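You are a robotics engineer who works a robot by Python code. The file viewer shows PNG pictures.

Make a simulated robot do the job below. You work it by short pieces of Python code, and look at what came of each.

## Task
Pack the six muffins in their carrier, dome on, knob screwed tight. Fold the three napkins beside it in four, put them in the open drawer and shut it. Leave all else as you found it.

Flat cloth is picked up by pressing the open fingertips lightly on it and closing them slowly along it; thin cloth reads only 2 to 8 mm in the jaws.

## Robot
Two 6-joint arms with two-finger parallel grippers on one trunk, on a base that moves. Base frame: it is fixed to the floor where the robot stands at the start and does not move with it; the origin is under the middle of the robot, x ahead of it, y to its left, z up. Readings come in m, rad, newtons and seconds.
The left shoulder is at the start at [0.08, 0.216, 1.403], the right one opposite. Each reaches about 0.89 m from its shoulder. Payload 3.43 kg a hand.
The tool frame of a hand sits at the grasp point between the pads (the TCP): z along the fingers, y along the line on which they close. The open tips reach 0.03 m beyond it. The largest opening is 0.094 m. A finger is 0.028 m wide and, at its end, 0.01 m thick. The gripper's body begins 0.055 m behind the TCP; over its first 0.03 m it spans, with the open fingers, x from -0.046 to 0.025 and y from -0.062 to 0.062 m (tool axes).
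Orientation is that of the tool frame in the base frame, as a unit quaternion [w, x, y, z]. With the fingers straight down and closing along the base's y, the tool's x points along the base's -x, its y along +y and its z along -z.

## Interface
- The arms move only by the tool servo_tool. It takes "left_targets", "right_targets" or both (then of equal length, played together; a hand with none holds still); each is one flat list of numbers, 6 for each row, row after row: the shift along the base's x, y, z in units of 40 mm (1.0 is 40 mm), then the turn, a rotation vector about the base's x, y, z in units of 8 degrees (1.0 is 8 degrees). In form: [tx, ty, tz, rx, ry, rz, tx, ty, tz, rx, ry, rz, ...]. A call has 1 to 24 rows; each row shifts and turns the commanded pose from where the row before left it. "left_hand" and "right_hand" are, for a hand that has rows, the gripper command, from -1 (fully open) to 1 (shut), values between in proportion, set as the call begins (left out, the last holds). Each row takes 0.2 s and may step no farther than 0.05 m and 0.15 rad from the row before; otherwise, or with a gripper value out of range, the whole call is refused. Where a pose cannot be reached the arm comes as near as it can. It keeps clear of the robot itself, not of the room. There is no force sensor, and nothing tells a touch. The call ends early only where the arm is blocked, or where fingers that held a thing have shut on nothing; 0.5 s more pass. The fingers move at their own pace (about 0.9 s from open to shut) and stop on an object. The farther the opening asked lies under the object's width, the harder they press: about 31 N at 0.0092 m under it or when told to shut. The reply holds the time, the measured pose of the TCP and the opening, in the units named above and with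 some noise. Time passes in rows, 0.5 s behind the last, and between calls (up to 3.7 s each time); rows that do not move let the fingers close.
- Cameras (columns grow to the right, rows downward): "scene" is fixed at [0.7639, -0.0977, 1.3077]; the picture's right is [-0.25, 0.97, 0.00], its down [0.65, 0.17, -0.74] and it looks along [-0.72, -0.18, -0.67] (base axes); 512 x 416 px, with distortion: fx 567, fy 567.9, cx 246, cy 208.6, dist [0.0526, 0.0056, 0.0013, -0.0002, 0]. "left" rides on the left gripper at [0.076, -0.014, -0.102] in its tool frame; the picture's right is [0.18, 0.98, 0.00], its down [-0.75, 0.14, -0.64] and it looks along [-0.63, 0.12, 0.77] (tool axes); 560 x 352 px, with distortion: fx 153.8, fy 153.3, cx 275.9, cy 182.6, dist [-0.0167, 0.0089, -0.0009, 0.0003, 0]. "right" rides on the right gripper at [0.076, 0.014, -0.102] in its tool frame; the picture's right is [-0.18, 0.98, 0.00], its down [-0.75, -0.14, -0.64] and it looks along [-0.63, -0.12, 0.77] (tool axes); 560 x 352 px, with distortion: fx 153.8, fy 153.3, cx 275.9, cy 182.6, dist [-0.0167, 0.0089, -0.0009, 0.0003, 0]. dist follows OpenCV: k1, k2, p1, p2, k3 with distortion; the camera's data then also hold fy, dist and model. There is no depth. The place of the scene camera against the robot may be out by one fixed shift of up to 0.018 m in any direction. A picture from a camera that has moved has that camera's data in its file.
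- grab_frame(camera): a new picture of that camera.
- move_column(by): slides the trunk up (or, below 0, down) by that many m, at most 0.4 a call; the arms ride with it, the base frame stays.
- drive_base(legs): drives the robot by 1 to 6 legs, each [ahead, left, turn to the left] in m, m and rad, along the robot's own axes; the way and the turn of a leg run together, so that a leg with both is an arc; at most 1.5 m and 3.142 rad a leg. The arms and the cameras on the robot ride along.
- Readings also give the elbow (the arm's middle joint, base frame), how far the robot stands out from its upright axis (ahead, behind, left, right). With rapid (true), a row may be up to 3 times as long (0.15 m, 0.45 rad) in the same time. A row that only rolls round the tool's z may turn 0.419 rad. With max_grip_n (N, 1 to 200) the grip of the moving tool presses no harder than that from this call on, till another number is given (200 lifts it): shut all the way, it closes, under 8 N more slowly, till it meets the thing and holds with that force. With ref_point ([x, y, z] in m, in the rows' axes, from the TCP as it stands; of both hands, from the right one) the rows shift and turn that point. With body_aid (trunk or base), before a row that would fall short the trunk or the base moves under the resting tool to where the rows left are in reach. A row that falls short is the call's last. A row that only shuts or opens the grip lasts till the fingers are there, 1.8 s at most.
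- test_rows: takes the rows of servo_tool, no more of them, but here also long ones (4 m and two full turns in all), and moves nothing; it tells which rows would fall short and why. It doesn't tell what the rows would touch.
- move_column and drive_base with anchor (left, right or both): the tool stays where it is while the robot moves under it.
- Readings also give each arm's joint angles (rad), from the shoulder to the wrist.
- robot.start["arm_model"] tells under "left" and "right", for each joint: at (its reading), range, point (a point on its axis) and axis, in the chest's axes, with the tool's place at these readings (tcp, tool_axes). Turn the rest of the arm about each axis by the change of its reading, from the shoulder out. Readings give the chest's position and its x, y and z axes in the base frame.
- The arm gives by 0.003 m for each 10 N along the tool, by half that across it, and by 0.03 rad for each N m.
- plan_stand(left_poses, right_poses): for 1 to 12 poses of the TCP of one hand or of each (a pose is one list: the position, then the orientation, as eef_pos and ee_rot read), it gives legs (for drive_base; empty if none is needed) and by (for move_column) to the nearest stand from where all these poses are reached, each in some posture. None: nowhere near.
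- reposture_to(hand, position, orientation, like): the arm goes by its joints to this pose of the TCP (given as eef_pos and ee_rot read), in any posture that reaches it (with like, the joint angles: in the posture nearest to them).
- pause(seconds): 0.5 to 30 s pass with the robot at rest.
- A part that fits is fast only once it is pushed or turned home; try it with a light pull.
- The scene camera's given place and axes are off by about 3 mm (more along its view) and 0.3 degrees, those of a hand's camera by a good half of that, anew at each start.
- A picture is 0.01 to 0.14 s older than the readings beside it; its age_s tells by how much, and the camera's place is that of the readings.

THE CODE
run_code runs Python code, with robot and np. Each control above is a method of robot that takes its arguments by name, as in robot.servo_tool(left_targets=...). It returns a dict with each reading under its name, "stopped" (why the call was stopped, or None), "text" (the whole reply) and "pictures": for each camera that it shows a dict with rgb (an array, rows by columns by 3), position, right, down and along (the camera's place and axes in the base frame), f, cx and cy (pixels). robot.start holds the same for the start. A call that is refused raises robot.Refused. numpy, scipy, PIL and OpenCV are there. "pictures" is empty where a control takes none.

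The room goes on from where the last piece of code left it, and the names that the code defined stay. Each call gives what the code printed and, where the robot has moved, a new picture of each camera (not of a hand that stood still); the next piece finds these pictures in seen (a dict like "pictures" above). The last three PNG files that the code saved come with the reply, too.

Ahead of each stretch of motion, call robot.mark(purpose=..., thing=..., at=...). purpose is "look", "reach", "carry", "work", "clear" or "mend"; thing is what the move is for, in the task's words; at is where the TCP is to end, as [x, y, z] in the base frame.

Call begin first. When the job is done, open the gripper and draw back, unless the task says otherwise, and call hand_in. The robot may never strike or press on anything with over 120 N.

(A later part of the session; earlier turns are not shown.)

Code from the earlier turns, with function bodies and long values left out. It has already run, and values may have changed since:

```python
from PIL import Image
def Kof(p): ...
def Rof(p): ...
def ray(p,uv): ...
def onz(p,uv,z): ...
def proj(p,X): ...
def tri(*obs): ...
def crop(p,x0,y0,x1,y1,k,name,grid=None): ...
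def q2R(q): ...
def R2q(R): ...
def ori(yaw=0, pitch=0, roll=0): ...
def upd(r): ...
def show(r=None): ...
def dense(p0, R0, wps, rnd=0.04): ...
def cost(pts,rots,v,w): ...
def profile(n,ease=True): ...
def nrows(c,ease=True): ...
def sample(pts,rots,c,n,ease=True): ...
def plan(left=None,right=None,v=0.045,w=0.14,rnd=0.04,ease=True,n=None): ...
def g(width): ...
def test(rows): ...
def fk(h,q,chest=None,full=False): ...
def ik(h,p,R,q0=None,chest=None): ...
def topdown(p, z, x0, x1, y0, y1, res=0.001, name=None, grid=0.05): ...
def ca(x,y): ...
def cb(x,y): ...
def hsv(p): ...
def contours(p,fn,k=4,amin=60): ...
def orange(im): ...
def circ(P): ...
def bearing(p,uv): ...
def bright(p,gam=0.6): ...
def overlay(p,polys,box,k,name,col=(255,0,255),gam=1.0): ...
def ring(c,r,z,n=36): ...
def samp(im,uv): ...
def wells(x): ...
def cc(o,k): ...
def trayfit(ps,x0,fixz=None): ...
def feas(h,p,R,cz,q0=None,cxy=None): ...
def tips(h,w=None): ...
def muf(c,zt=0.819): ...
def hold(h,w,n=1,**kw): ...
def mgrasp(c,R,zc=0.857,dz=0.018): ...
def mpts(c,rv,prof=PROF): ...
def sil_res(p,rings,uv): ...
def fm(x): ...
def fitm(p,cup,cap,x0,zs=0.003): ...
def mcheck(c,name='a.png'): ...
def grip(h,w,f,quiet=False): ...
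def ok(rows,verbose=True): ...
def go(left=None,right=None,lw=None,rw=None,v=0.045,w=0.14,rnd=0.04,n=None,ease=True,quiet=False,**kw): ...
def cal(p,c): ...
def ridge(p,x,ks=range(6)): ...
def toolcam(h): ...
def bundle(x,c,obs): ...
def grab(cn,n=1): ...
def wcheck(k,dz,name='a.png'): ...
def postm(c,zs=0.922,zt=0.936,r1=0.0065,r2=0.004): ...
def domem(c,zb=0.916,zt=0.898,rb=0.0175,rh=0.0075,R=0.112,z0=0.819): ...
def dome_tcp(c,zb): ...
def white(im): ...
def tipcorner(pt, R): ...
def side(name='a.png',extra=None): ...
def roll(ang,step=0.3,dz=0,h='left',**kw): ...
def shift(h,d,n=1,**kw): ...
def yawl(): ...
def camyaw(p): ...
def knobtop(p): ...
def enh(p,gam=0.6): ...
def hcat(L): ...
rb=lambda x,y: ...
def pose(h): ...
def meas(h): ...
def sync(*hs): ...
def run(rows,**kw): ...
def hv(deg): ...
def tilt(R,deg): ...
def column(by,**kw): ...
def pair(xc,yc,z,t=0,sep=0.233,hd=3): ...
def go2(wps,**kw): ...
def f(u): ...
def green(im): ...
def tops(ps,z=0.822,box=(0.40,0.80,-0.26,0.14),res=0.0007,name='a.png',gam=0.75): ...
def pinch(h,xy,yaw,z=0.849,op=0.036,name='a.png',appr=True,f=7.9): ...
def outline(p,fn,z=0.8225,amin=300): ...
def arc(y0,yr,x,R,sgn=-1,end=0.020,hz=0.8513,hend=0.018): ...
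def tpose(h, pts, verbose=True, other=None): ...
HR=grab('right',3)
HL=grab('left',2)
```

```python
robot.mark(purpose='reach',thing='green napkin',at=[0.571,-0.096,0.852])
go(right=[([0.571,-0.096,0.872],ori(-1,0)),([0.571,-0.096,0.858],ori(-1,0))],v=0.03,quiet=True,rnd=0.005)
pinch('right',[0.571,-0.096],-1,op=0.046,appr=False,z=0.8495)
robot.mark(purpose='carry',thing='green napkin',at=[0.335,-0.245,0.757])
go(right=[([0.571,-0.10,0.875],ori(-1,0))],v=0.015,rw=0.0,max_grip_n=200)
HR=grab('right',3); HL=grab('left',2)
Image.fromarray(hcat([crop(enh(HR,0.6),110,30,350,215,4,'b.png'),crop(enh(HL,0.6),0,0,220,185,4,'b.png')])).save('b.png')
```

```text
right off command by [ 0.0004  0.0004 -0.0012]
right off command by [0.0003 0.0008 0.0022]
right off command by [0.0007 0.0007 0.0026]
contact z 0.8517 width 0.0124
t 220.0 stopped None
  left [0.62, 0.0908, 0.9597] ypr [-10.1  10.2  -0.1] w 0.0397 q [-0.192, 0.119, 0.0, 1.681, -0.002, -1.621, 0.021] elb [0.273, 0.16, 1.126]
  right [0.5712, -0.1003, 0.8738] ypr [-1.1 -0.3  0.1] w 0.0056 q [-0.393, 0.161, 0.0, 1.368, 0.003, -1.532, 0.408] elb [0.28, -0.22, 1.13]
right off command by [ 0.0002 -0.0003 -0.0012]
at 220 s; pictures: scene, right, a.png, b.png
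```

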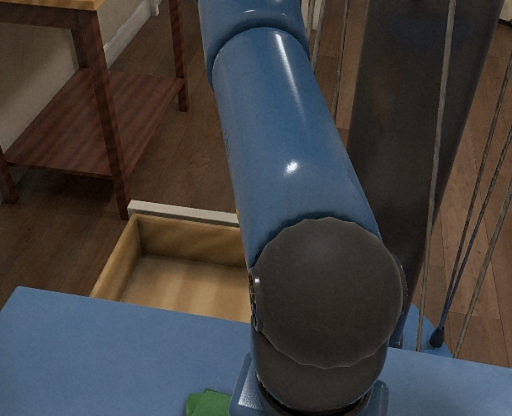

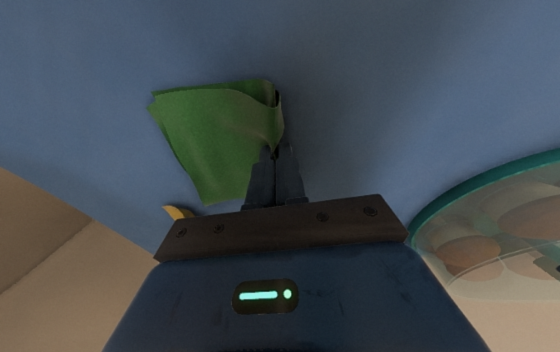

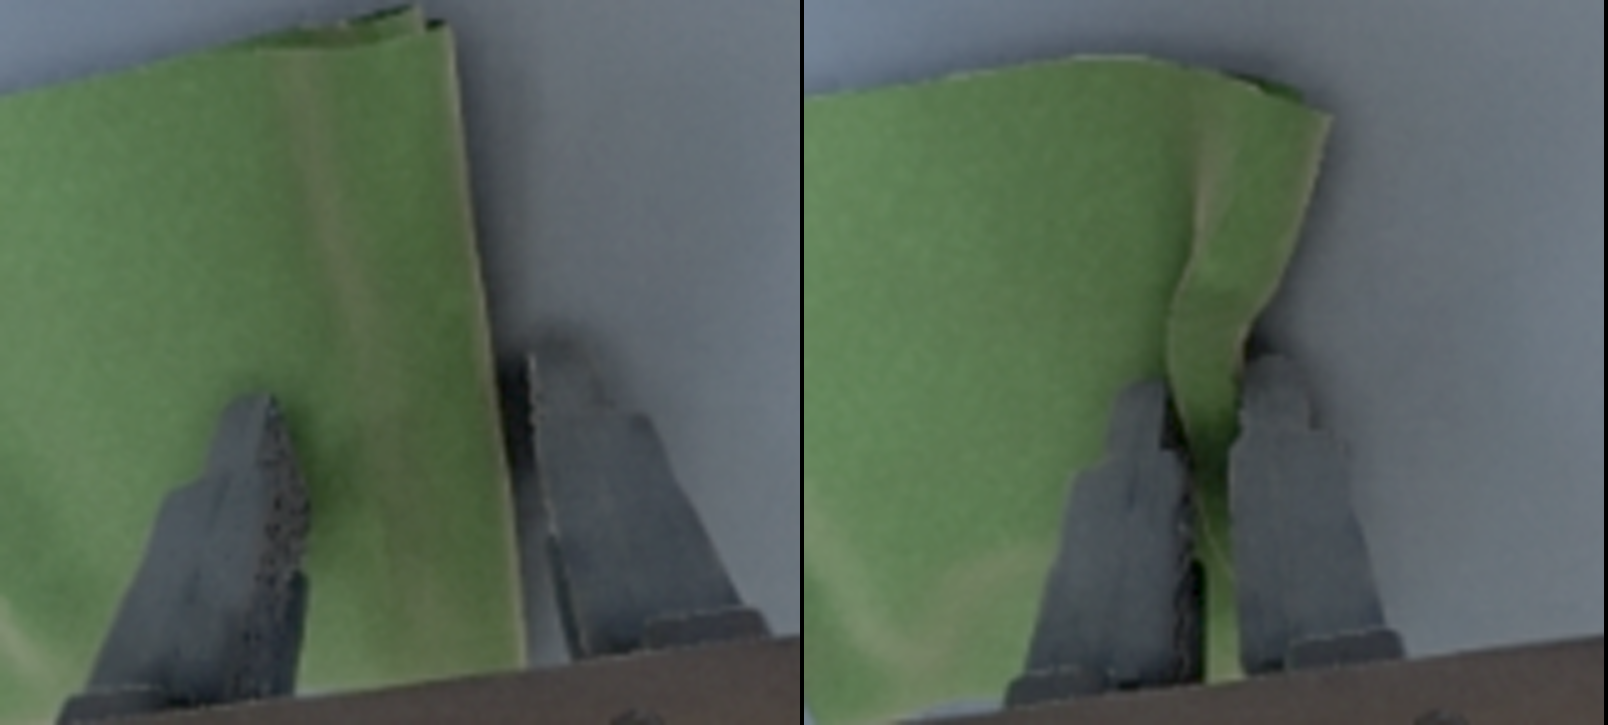

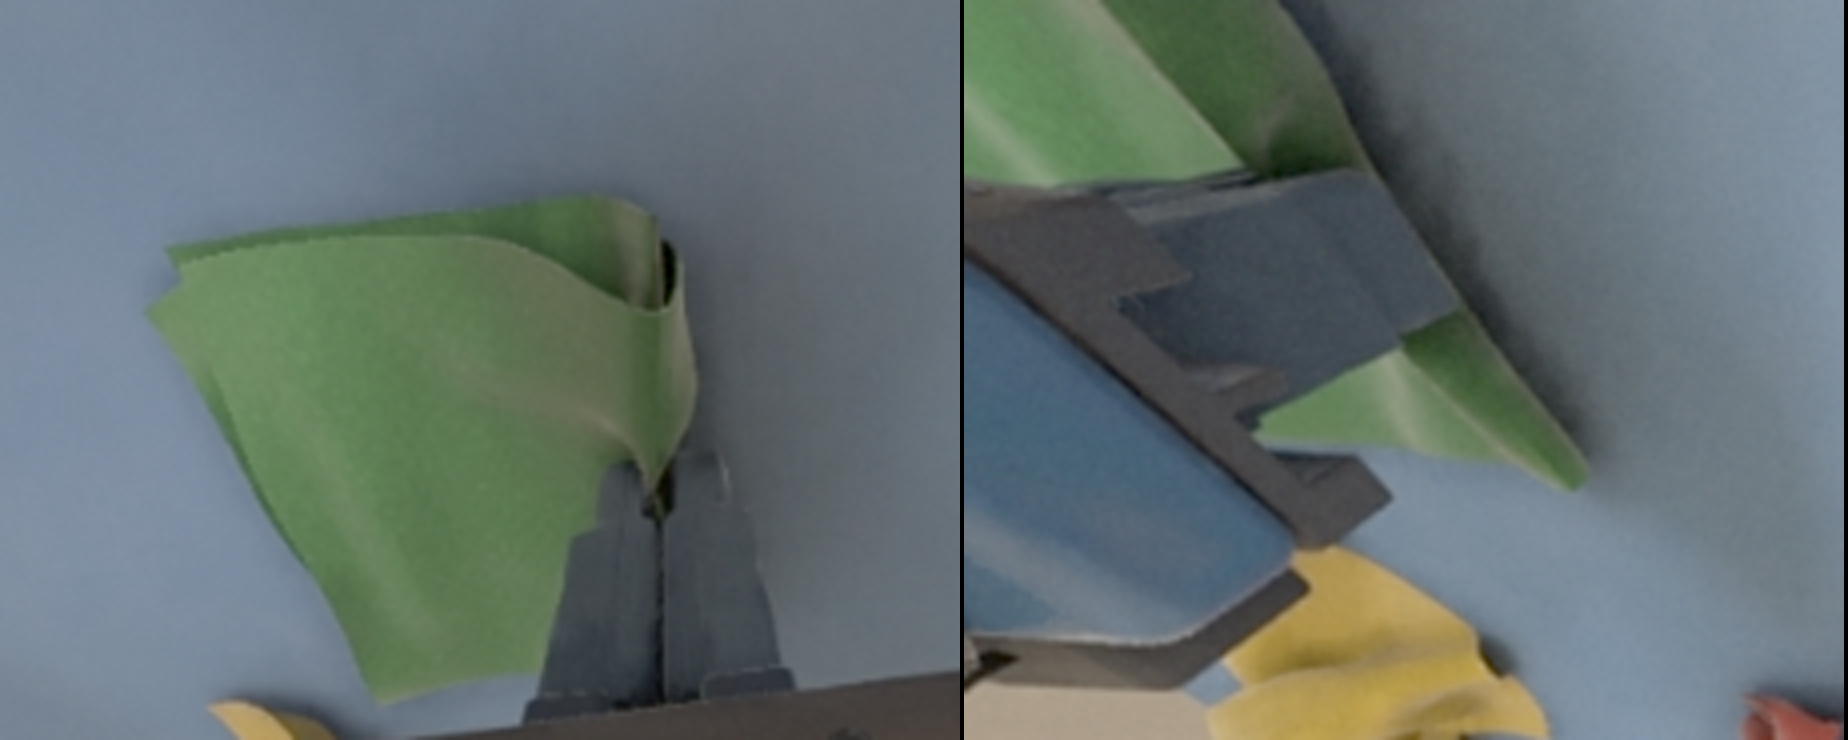

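```python
go(right=[([0.57,-0.13,0.92],ori(-1,0)),([0.565,-0.18,0.975],ori(0,3))],v=0.022)
HR=grab('right',1); HL=grab('left',1); HS=grab('scene',1)
Image.fromarray(hcat([crop(enh(HR,0.6),170,20,390,215,4,'b.png'),crop(enh(HL,0.6),0,0,240,200,4,'b.png')])).save('b.png')
```

```text
t 222.0 stopped None
  left [0.6197, 0.0907, 0.9598] ypr [-10.1  10.2  -0.1] w 0.0397 q [-0.192, 0.119, 0.0, 1.679, -0.002, -1.621, 0.021] elb [0.2721, 0.16, 1.126]
  right [0.565, -0.1805, 0.974] ypr [-0.   2.7  0.1] w 0.0056 q [-0.208, 0.052, 0.0, 1.815, -0.007, -1.82, 0.201] elb [0.247, -0.244, 1.121]
at 222 s; pictures: scene, right, b.png
```

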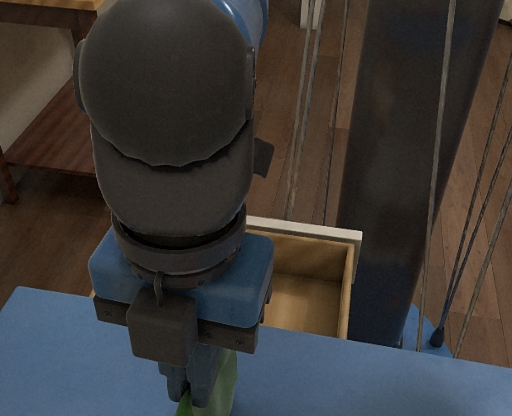

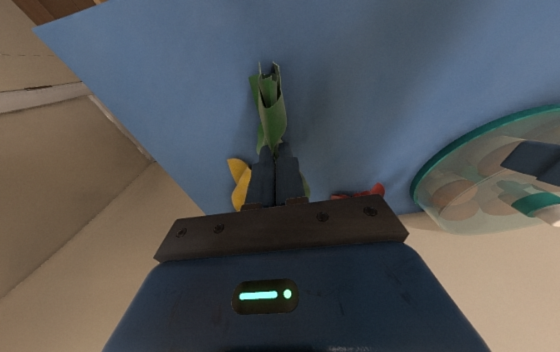

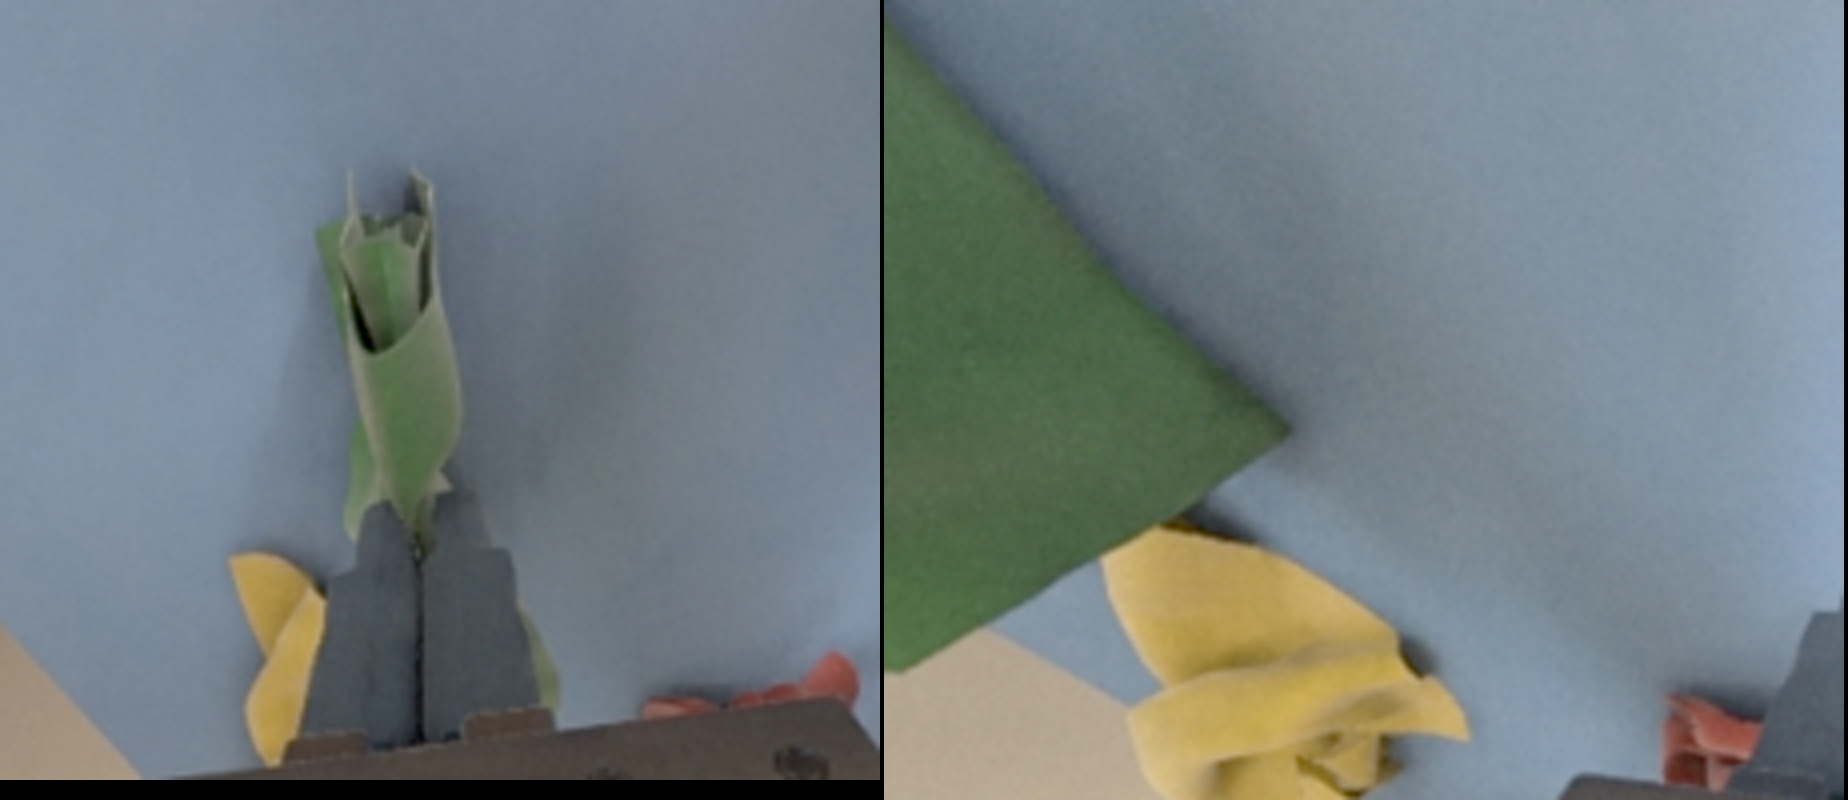

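```python
Rd=ori(3,0,-21)
go(right=[([0.53,-0.215,1.0],ori(0,5,-5)),([0.36,-0.325,0.995],ori(3,2,-20)),([0.338,-0.333,0.96],Rd),([0.338,-0.333,0.885],Rd)],v=0.03,rnd=0.03)
HR=grab('right',1); HS=grab('scene',1)
Image.fromarray(hcat([crop(enh(HR,0.6),150,0,410,215,4,'b.png'),crop(enh(HS,0.6),60,100,300,340,3.6,'b.png')])).save('b.png')
```

```text
t 225.6 stopped None
  left [0.6197, 0.0908, 0.9598] ypr [-10.1  10.2  -0.1] w 0.0397 q [-0.192, 0.119, 0.0, 1.679, -0.002, -1.621, 0.021] elb [0.2721, 0.16, 1.126]
  right [0.338, -0.3331, 0.8841] ypr [  2.9   0.3 -21. ] w 0.0025 q [0.024, -0.579, 0.0, 2.007, -0.37, -1.403, -0.019] elb [0.025, -0.2511, 1.158]
at 226 s; pictures: scene, right, b.png
```

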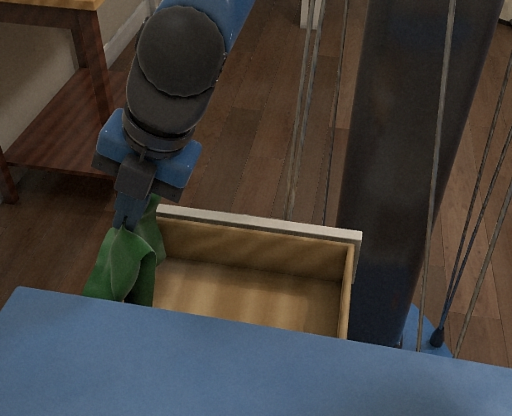

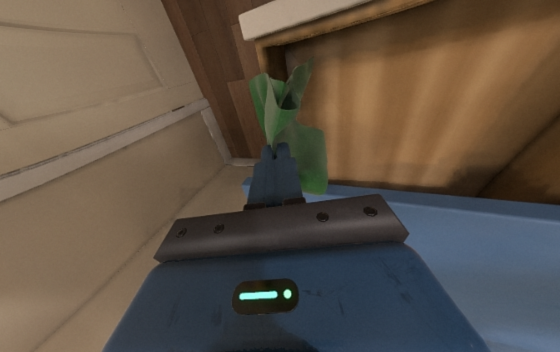

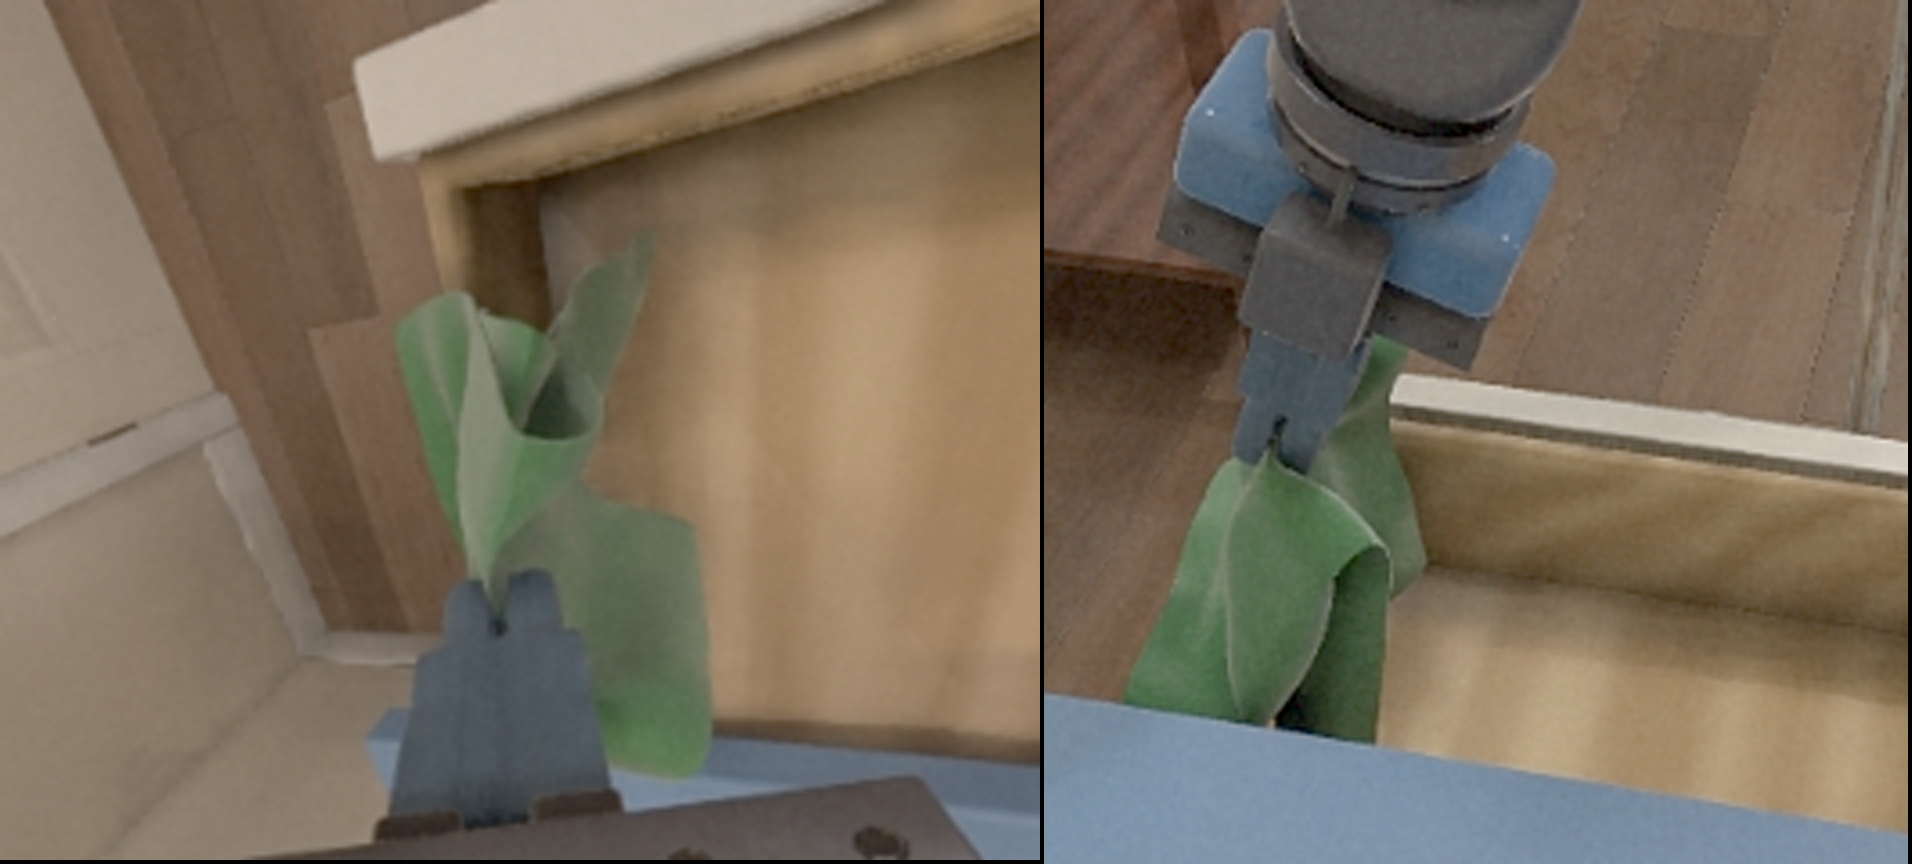

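```python
robot.mark(purpose='mend',thing='green napkin',at=[0.336,-0.29,0.90])
go(right=[([0.338,-0.322,0.925],ori(3,0,-17)),([0.336,-0.295,0.93],ori(3,0,-11))],v=0.014,rnd=0.015)
HR=grab('right',1); HS=grab('scene',1)
HR=grab('right',1); HS=grab('scene',1)
Image.fromarray(hcat([crop(enh(HR,0.6),150,0,410,215,4,'b.png'),crop(enh(HS,0.6),60,100,300,340,3.6,'b.png')])).save('b.png')
```

```text
t 227.4 stopped None
  left [0.6197, 0.0908, 0.9597] ypr [-10.1  10.2  -0.1] w 0.0397 q [-0.192, 0.119, 0.0, 1.679, -0.002, -1.621, 0.021] elb [0.273, 0.16, 1.126]
  right [0.3352, -0.2948, 0.9294] ypr [  2.9   0.1 -11.1] w 0.0025 q [-0.007, -0.611, 0.0, 2.196, -0.194, -1.573, -0.051] elb [0.015, -0.256, 1.163]
at 229 s; pictures: scene, right, b.png
```

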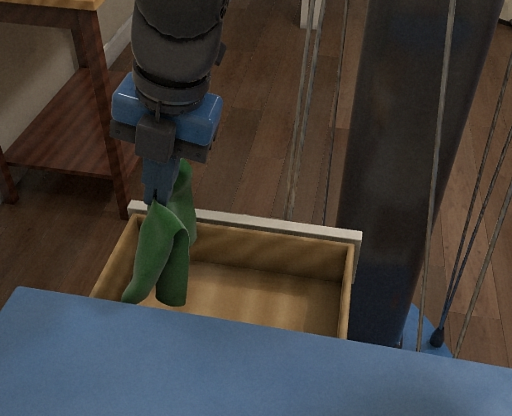

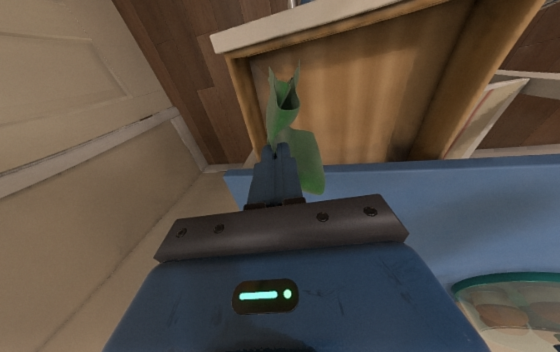

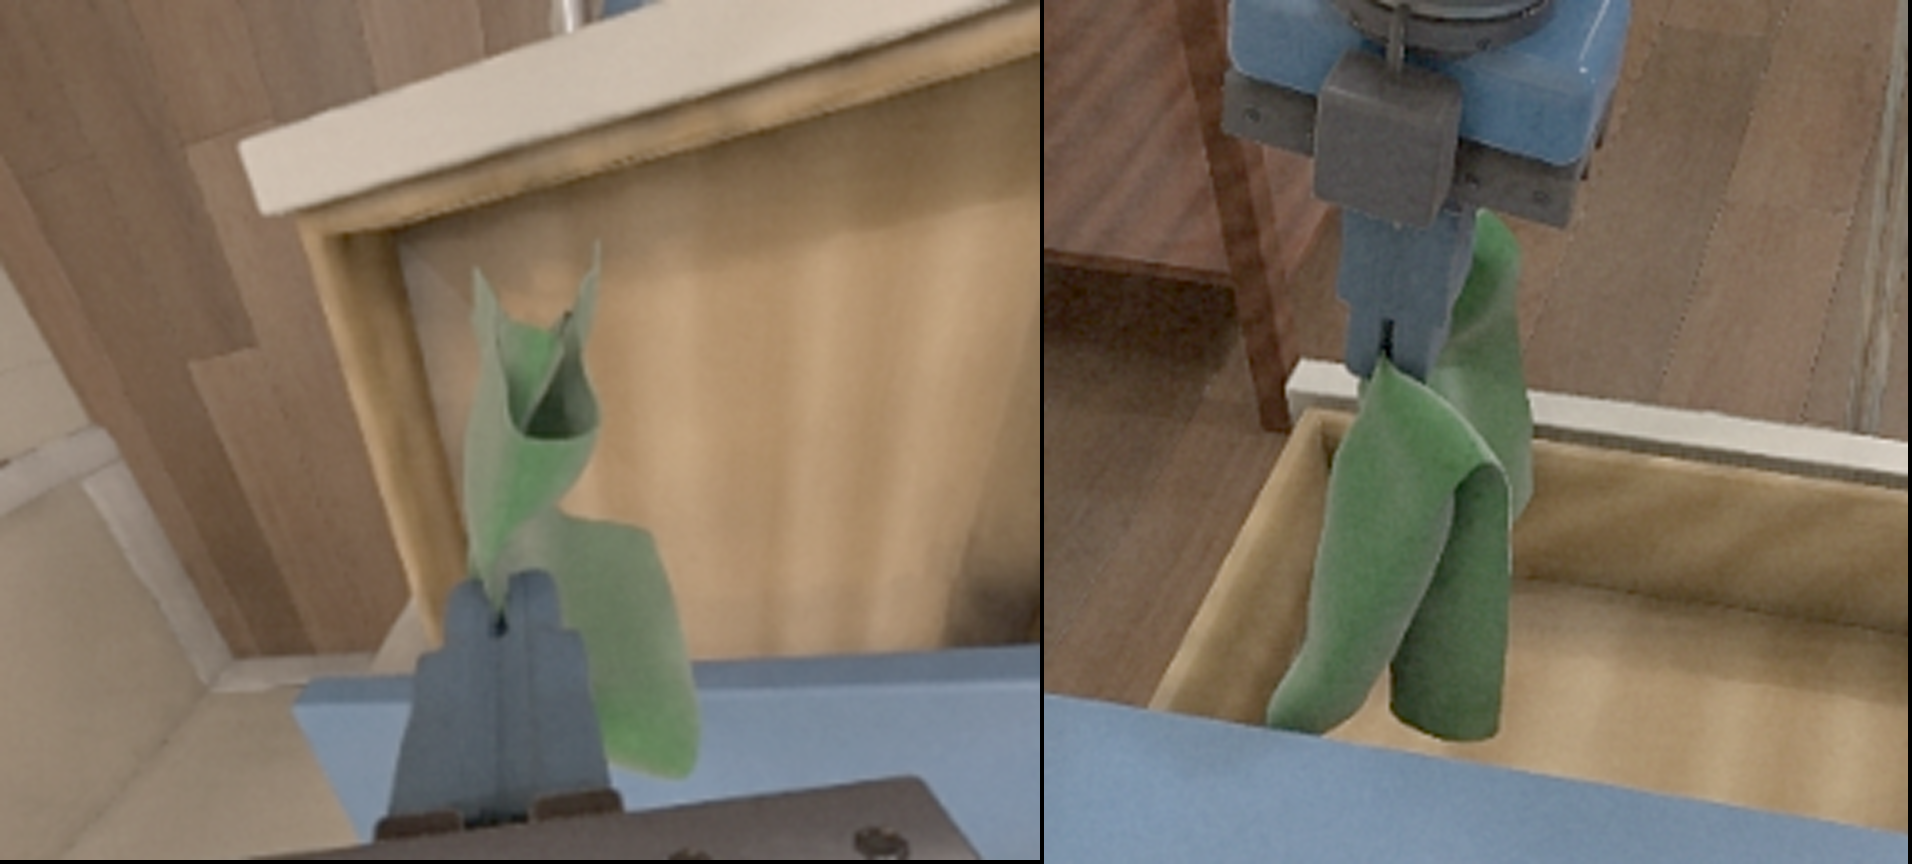

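```python
def attip(pt,R): return (np.array(pt)-R.apply([0,0,0.03]),R)
robot.mark(purpose='carry',thing='green napkin',at=[0.332,-0.2,0.757])
go(right=[attip([0.336,-0.315,0.872],ori(3,0,-13)),attip([0.337,-0.328,0.858],ori(3,0,-16))],v=0.012,quiet=True)
go(right=[attip([0.335,-0.285,0.822],ori(3,0,-7)),attip([0.333,-0.235,0.775],ori(3,0,0)),attip([0.331,-0.198,0.735],ori(3,0,5))],v=0.018,rnd=0.02)
HR=grab('right',2); HS=grab('scene',2)
Image.fromarray(hcat([crop(enh(HR,0.6),60,0,360,215,3.5,'b.png'),crop(enh(HS,0.6),80,140,340,350,3.6,'b.png')])).save('b.png')
```

```text
t 233.5 stopped None
  left [0.6197, 0.0908, 0.9598] ypr [-10.1  10.3  -0.1] w 0.0397 q [-0.192, 0.119, 0.0, 1.679, -0.002, -1.621, 0.021] elb [0.272, 0.16, 1.126]
  right [0.331, -0.2004, 0.7644] ypr [3.  0.1 4.9] w 0.0025 q [-0.271, -0.456, 0.0, 1.58, 0.093, -1.105, 0.173] elb [0.07, -0.289, 1.14]
at 234 s; pictures: scene, right, b.png
```

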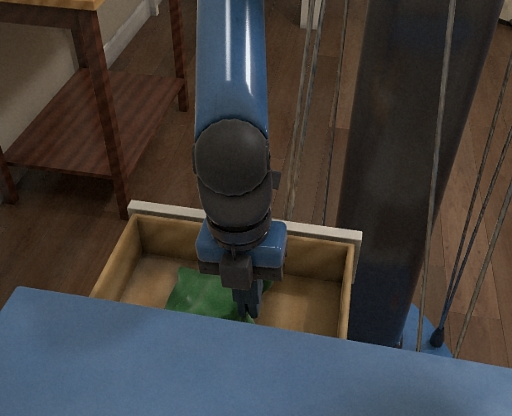

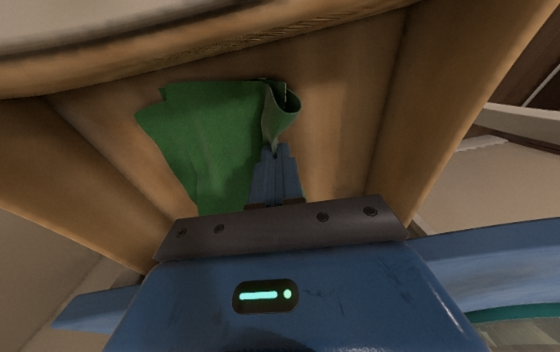

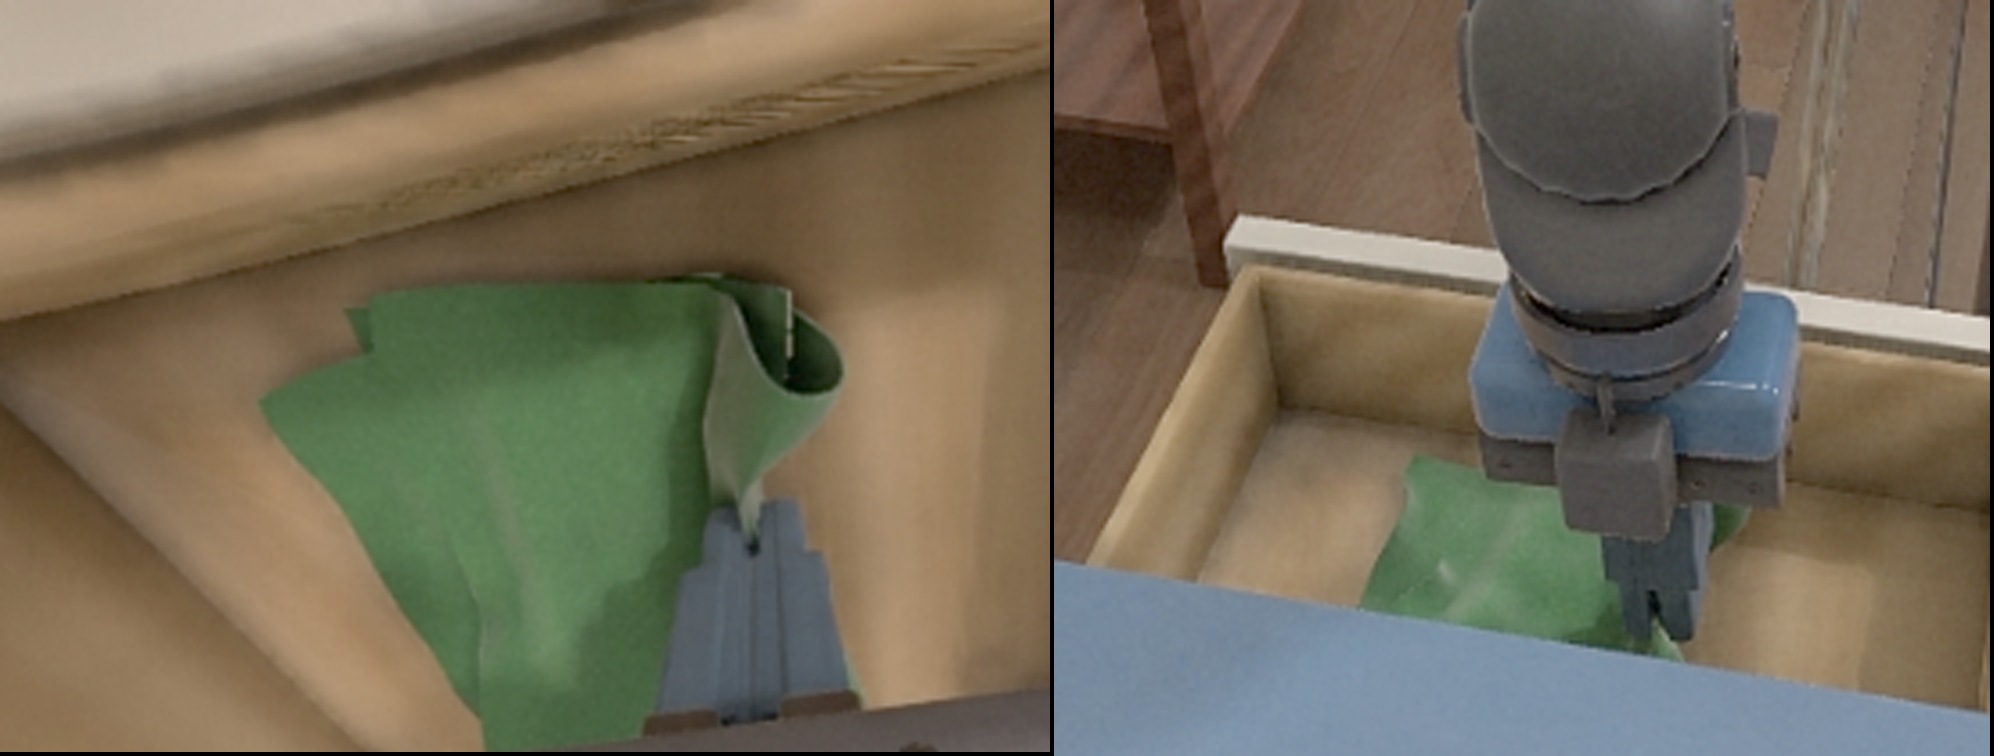

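```python
robot.mark(purpose='clear',thing='green napkin',at=[0.35,-0.22,0.90])
go(right=[attip([0.331,-0.194,0.733],ori(3,0,3))],v=0.004,rw=0.04,quiet=True)
go(right=[([0.333,-0.197,0.83],ori(3,0,0)),([0.35,-0.23,0.90],ori(3,0,0))],v=0.04)
HR=grab('right',3); HS=grab('scene',2)
tops([HR,HS],z=0.717,box=(0.22,0.46,-0.40,-0.07),res=0.0004,gam=0.6)
crop(enh(HR,0.6),150,20,400,200,6,'b.png')
```

```text
t 236.0 stopped None
  left [0.6196, 0.0908, 0.9598] ypr [-10.1  10.2  -0.1] w 0.0397 q [-0.192, 0.119, 0.0, 1.679, -0.002, -1.621, 0.021] elb [0.272, 0.16, 1.126]
  right [0.3497, -0.2302, 0.8994] ypr [ 3.  -0.1  0.3] w 0.0406 q [-0.159, -0.545, 0.0, 2.082, 0.005, -1.539, 0.101] elb [0.038, -0.28, 1.152]
at 236 s; pictures: scene, right, a.png, b.png
```

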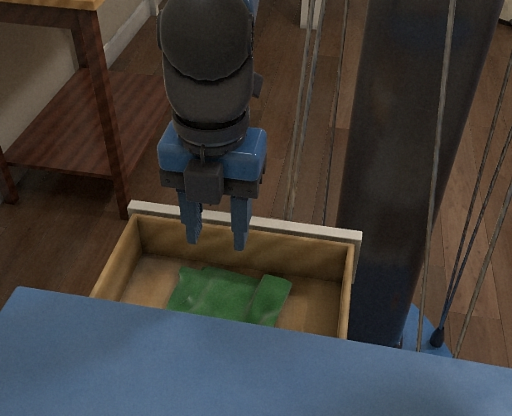

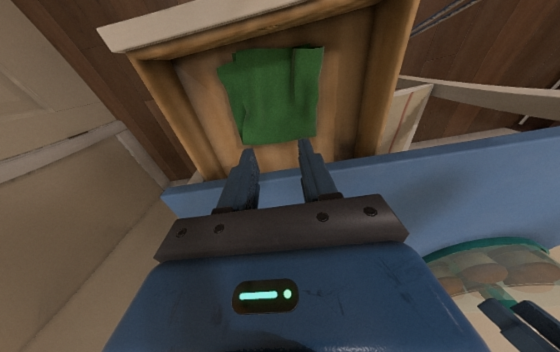

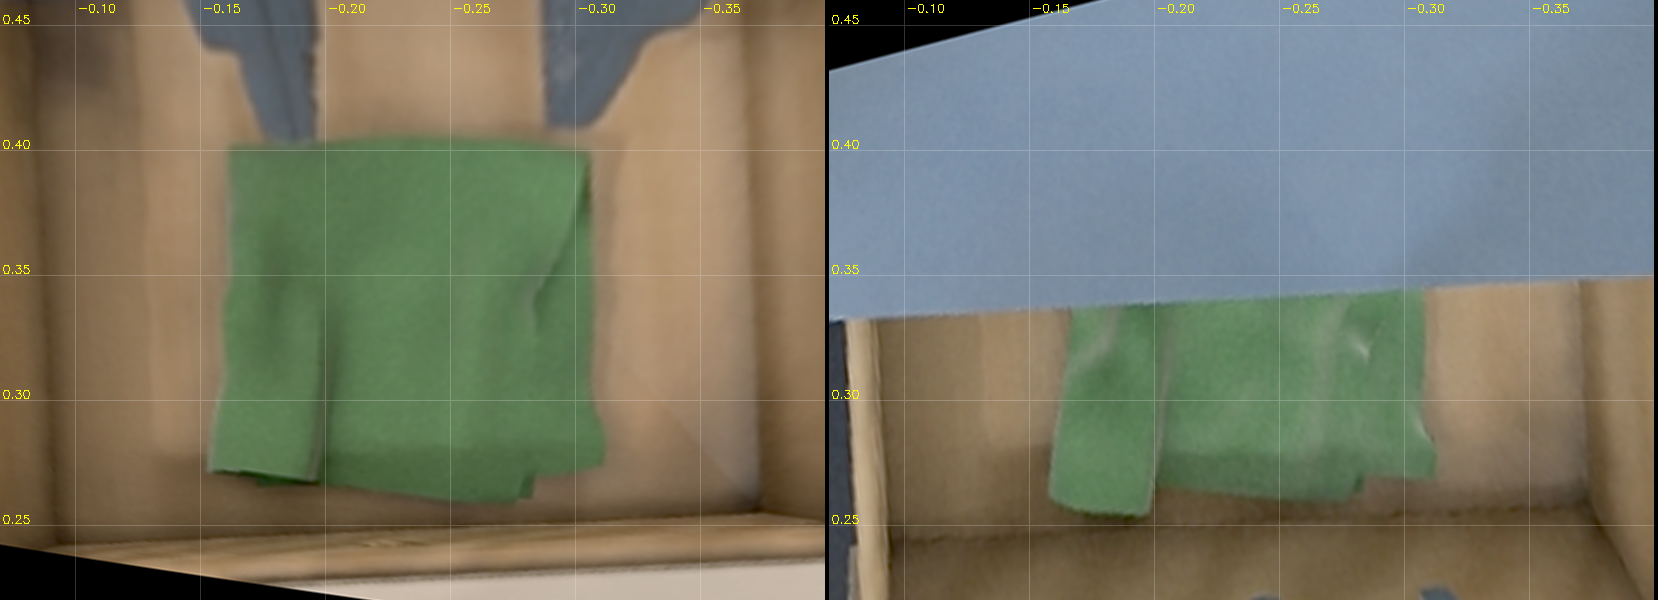

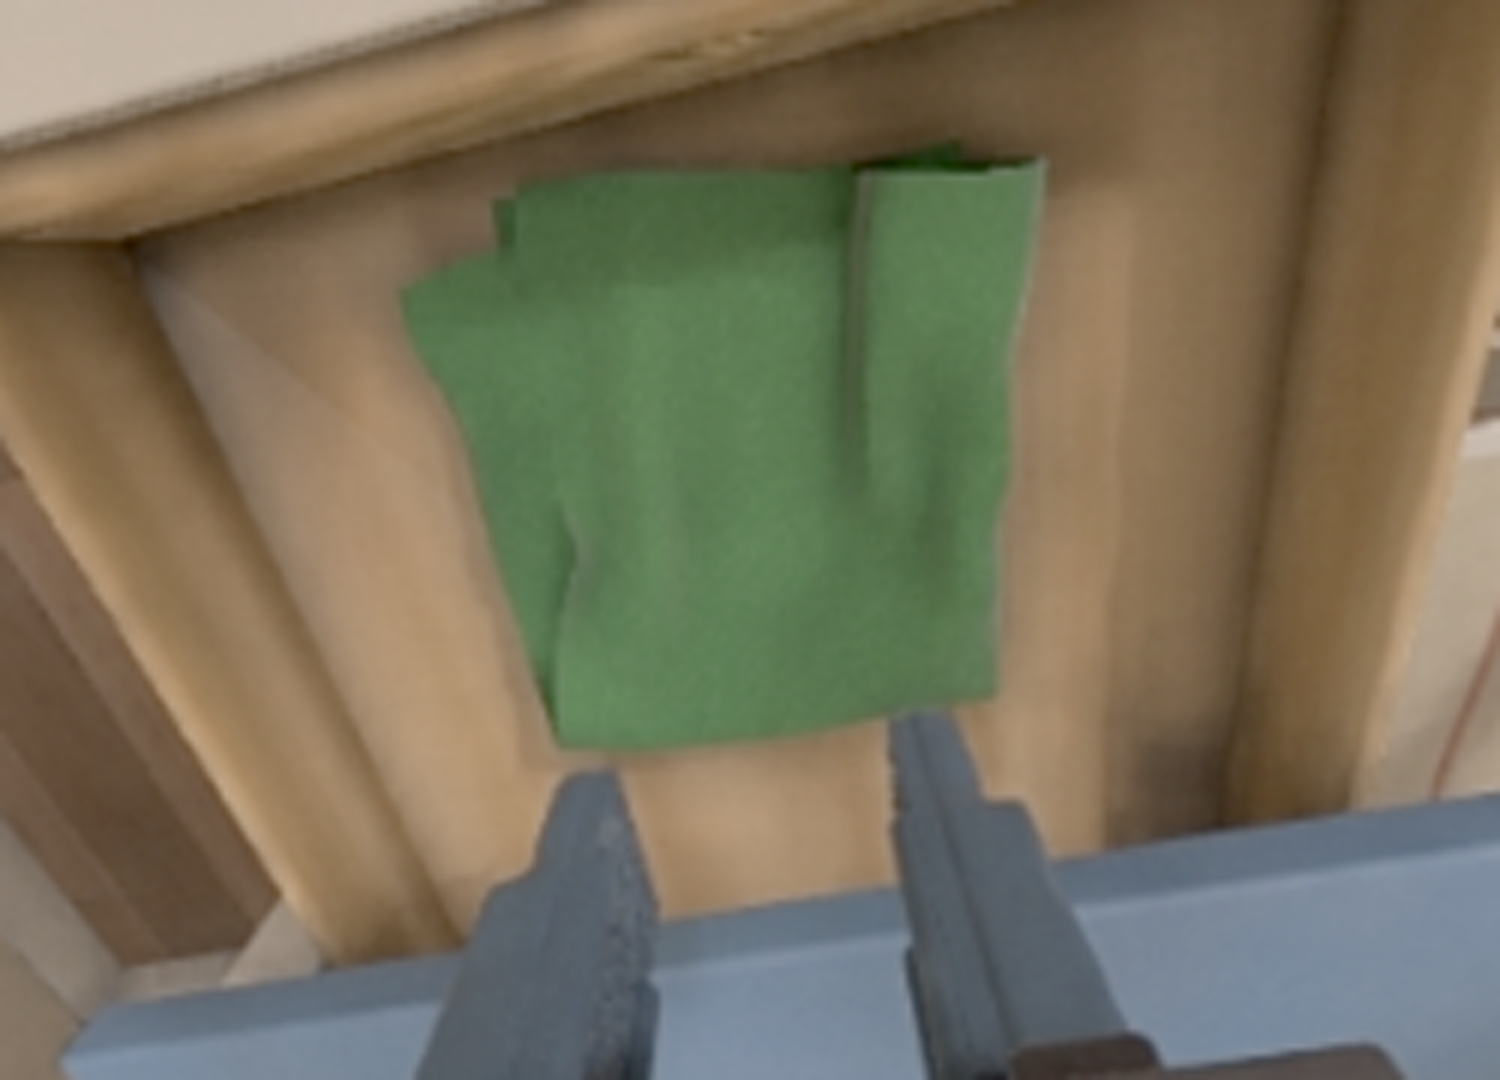

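```python
for pit,rl in((0,-8),(0,-10),(0,-12),(0,-15),(-5,-8),(-5,-10)):
    R=ori(3,pit,rl); a=attip([0.292,-0.311,0.716],R)
    print(pit,rl,end=' '); tpose('right',[(a[0]+[0,0,0.09],R),a])
```

```text
0 -8 every row is in reach
0 -10 every row is in reach
0 -12 every row is in reach
0 -15 every row is in reach
-5 -8 every row is in reach
-5 -10 every row is in reach
at 236 s; pictures: scene
```

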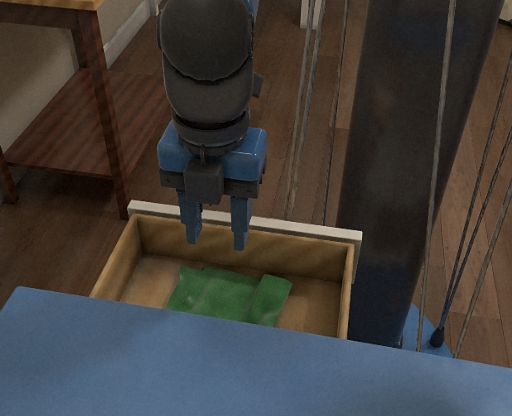

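```python
R=ori(3,0,-8)
robot.mark(purpose='mend',thing='green napkin',at=[0.291,-0.285,0.743])
go(right=[attip([0.295,-0.305,0.79],R),attip([0.292,-0.309,0.722],R)],rw=0.0,v=0.04,quiet=True,rnd=0.02)
go(right=[attip([0.292,-0.309,0.7135],R)],v=0.005)
HR=grab('right',2); crop(enh(HR,0.6),190,70,400,215,6,'b.png')
```

```text
t 238.3 stopped None
  left [0.6188, 0.0913, 0.96] ypr [-10.1  10.3  -0.1] w 0.0397 q [-0.192, 0.119, 0.0, 1.679, -0.002, -1.62, 0.021] elb [0.272, 0.16, 1.126]
  right [0.2917, -0.3042, 0.7475] ypr [ 2.9  0.1 -8. ] w 0.0 q [0.201, -0.525, 0.0, 1.539, -0.161, -0.984, -0.169] elb [0.046, -0.225, 1.149]
right off command by [-0.0001  0.0006  0.0043]
at 238 s; pictures: scene, right, b.png
```

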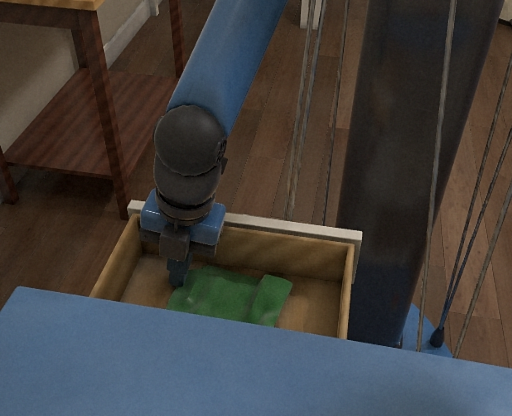

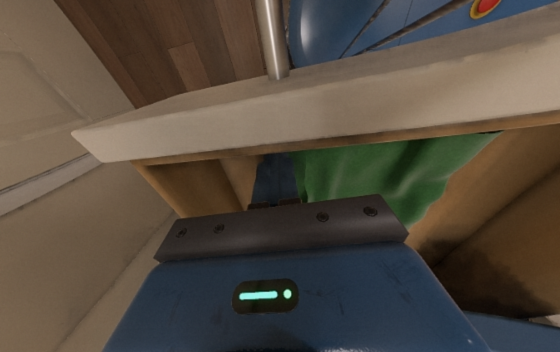

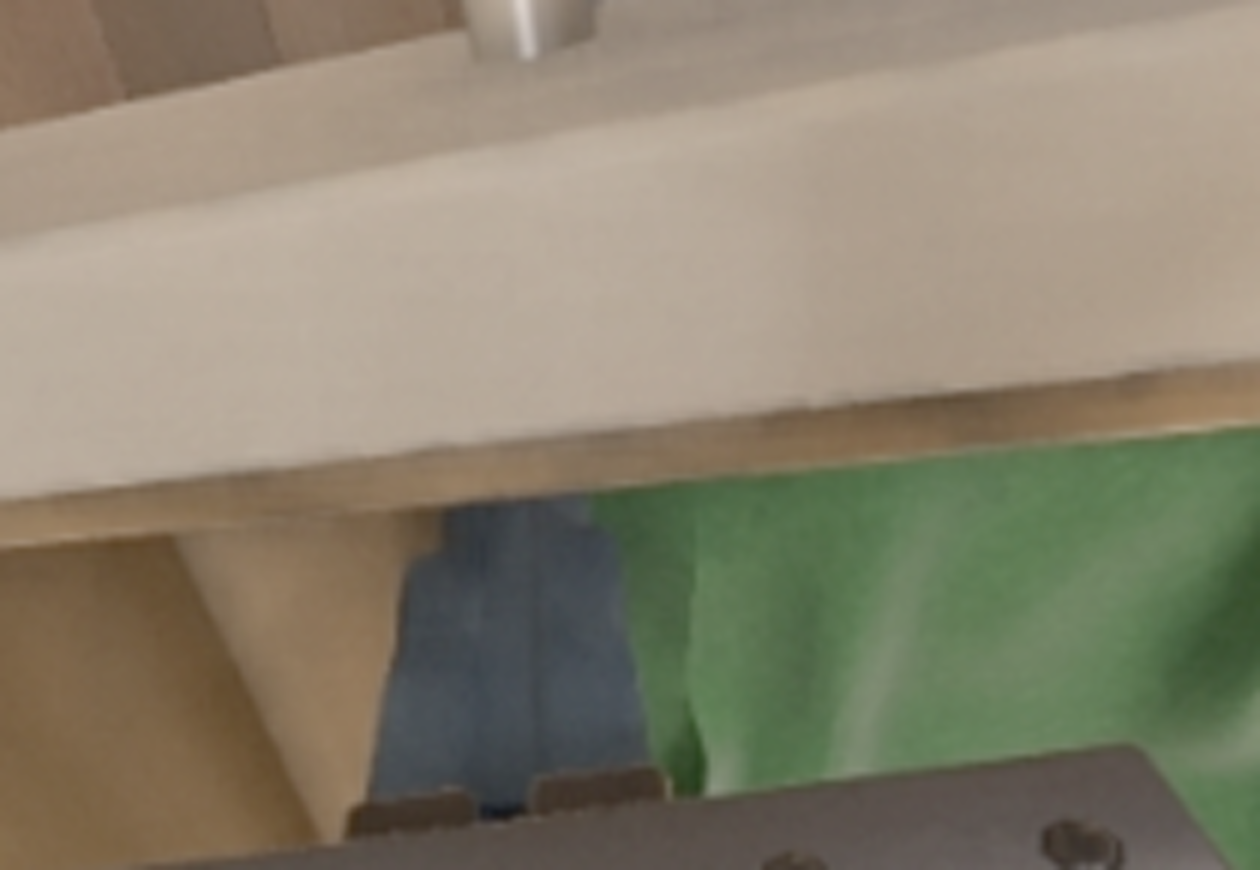

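```python
go(right=[attip([0.292,-0.308,0.7163],R),attip([0.2895,-0.288,0.7163],R)],v=0.008,rnd=0.001)
robot.mark(purpose='clear',thing='green napkin',at=[0.36,-0.27,0.91])
go(right=[attip([0.292,-0.288,0.80],ori(3,0,-6)),([0.355,-0.26,0.91],ori(3,0,0))],v=0.04,rw=0.036)
HR=grab('right',3); HS=grab('scene',2)
tops([HR,HS],z=0.718,box=(0.22,0.46,-0.40,-0.07),res=0.0004,gam=0.6)
```

```text
t 239.8 stopped None
  left [0.6195, 0.0909, 0.9598] ypr [-10.1  10.3  -0.1] w 0.0397 q [-0.192, 0.119, 0.0, 1.679, -0.002, -1.621, 0.021] elb [0.273, 0.16, 1.126]
  right [0.2905, -0.284, 0.7477] ypr [ 2.8  0.2 -7.9] w 0.0 q [-0.003, -0.534, 0.0, 1.546, -0.162, -1.009, 0.035] elb [0.039, -0.255, 1.151]
right off command by [ 0.0012 -0.0002  0.0017]
t 241.4 stopped None
  left [0.6196, 0.0909, 0.9597] ypr [-10.1  10.3  -0.1] w 0.0397 q [-0.192, 0.119, 0.0, 1.679, -0.002, -1.621, 0.021] elb [0.273, 0.16, 1.126]
  right [0.3544, -0.2597, 0.9098] ypr [ 3.   0.2 -0.1] w 0.036 q [0.019, -0.545, 0.0, 2.115, -0.002, -1.567, -0.075] elb [0.036, -0.252, 1.152]
at 241 s; pictures: scene, right, a.png
```

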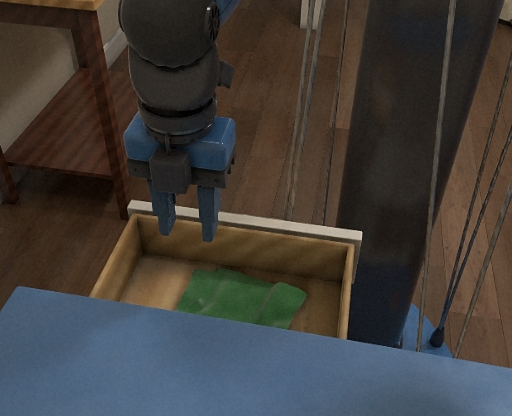

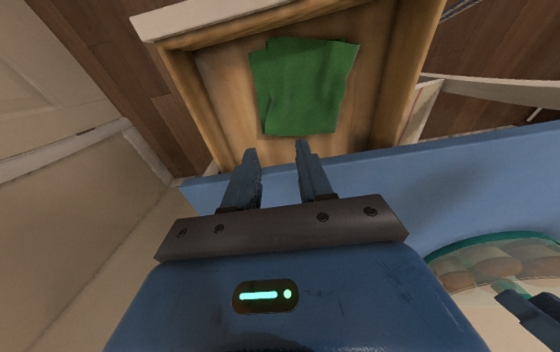

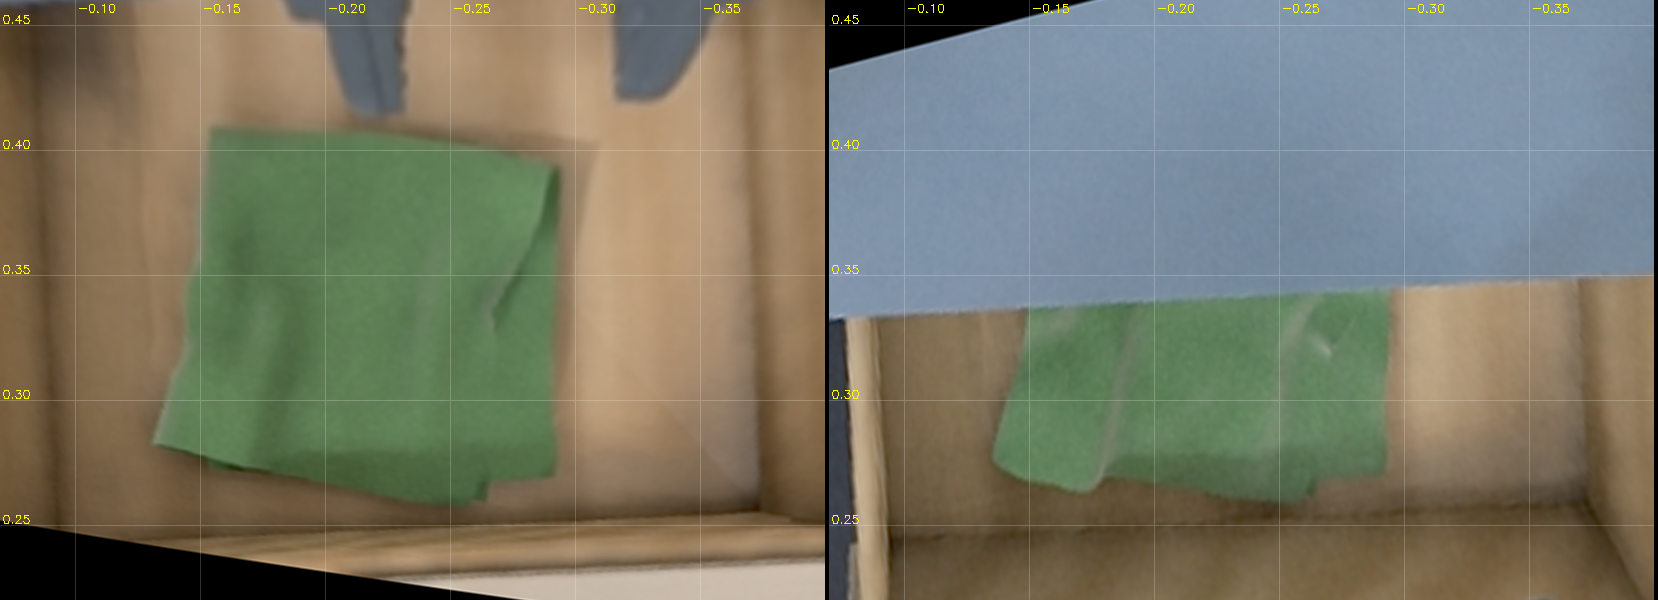

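```python
show()
GL=grab('left',3);GR=grab('right',3);GS=grab('scene',3)
from PIL import Image
Image.fromarray(enh(GL,0.8) if False else GL['rgb']).resize((1120,704),Image.LANCZOS).save('a_left.png')
Image.fromarray(GR['rgb']).resize((1120,704),Image.LANCZOS).save('a_right.png')
Image.fromarray(GS['rgb']).resize((1024,832),Image.LANCZOS).save('a_scene.png')
```

```text
t 241.4 stopped None
  left [0.6196, 0.0909, 0.9597] ypr [-10.1  10.3  -0.1] w 0.0397 q [-0.192, 0.119, 0.0, 1.679, -0.002, -1.621, 0.021] elb [0.273, 0.16, 1.126]
  right [0.3544, -0.2597, 0.9098] ypr [ 3.   0.2 -0.1] w 0.036 q [0.019, -0.545, 0.0, 2.115, -0.002, -1.567, -0.075] elb [0.036, -0.252, 1.152]
at 241 s; pictures: a_left.png, a_right.png, a_scene.png
```

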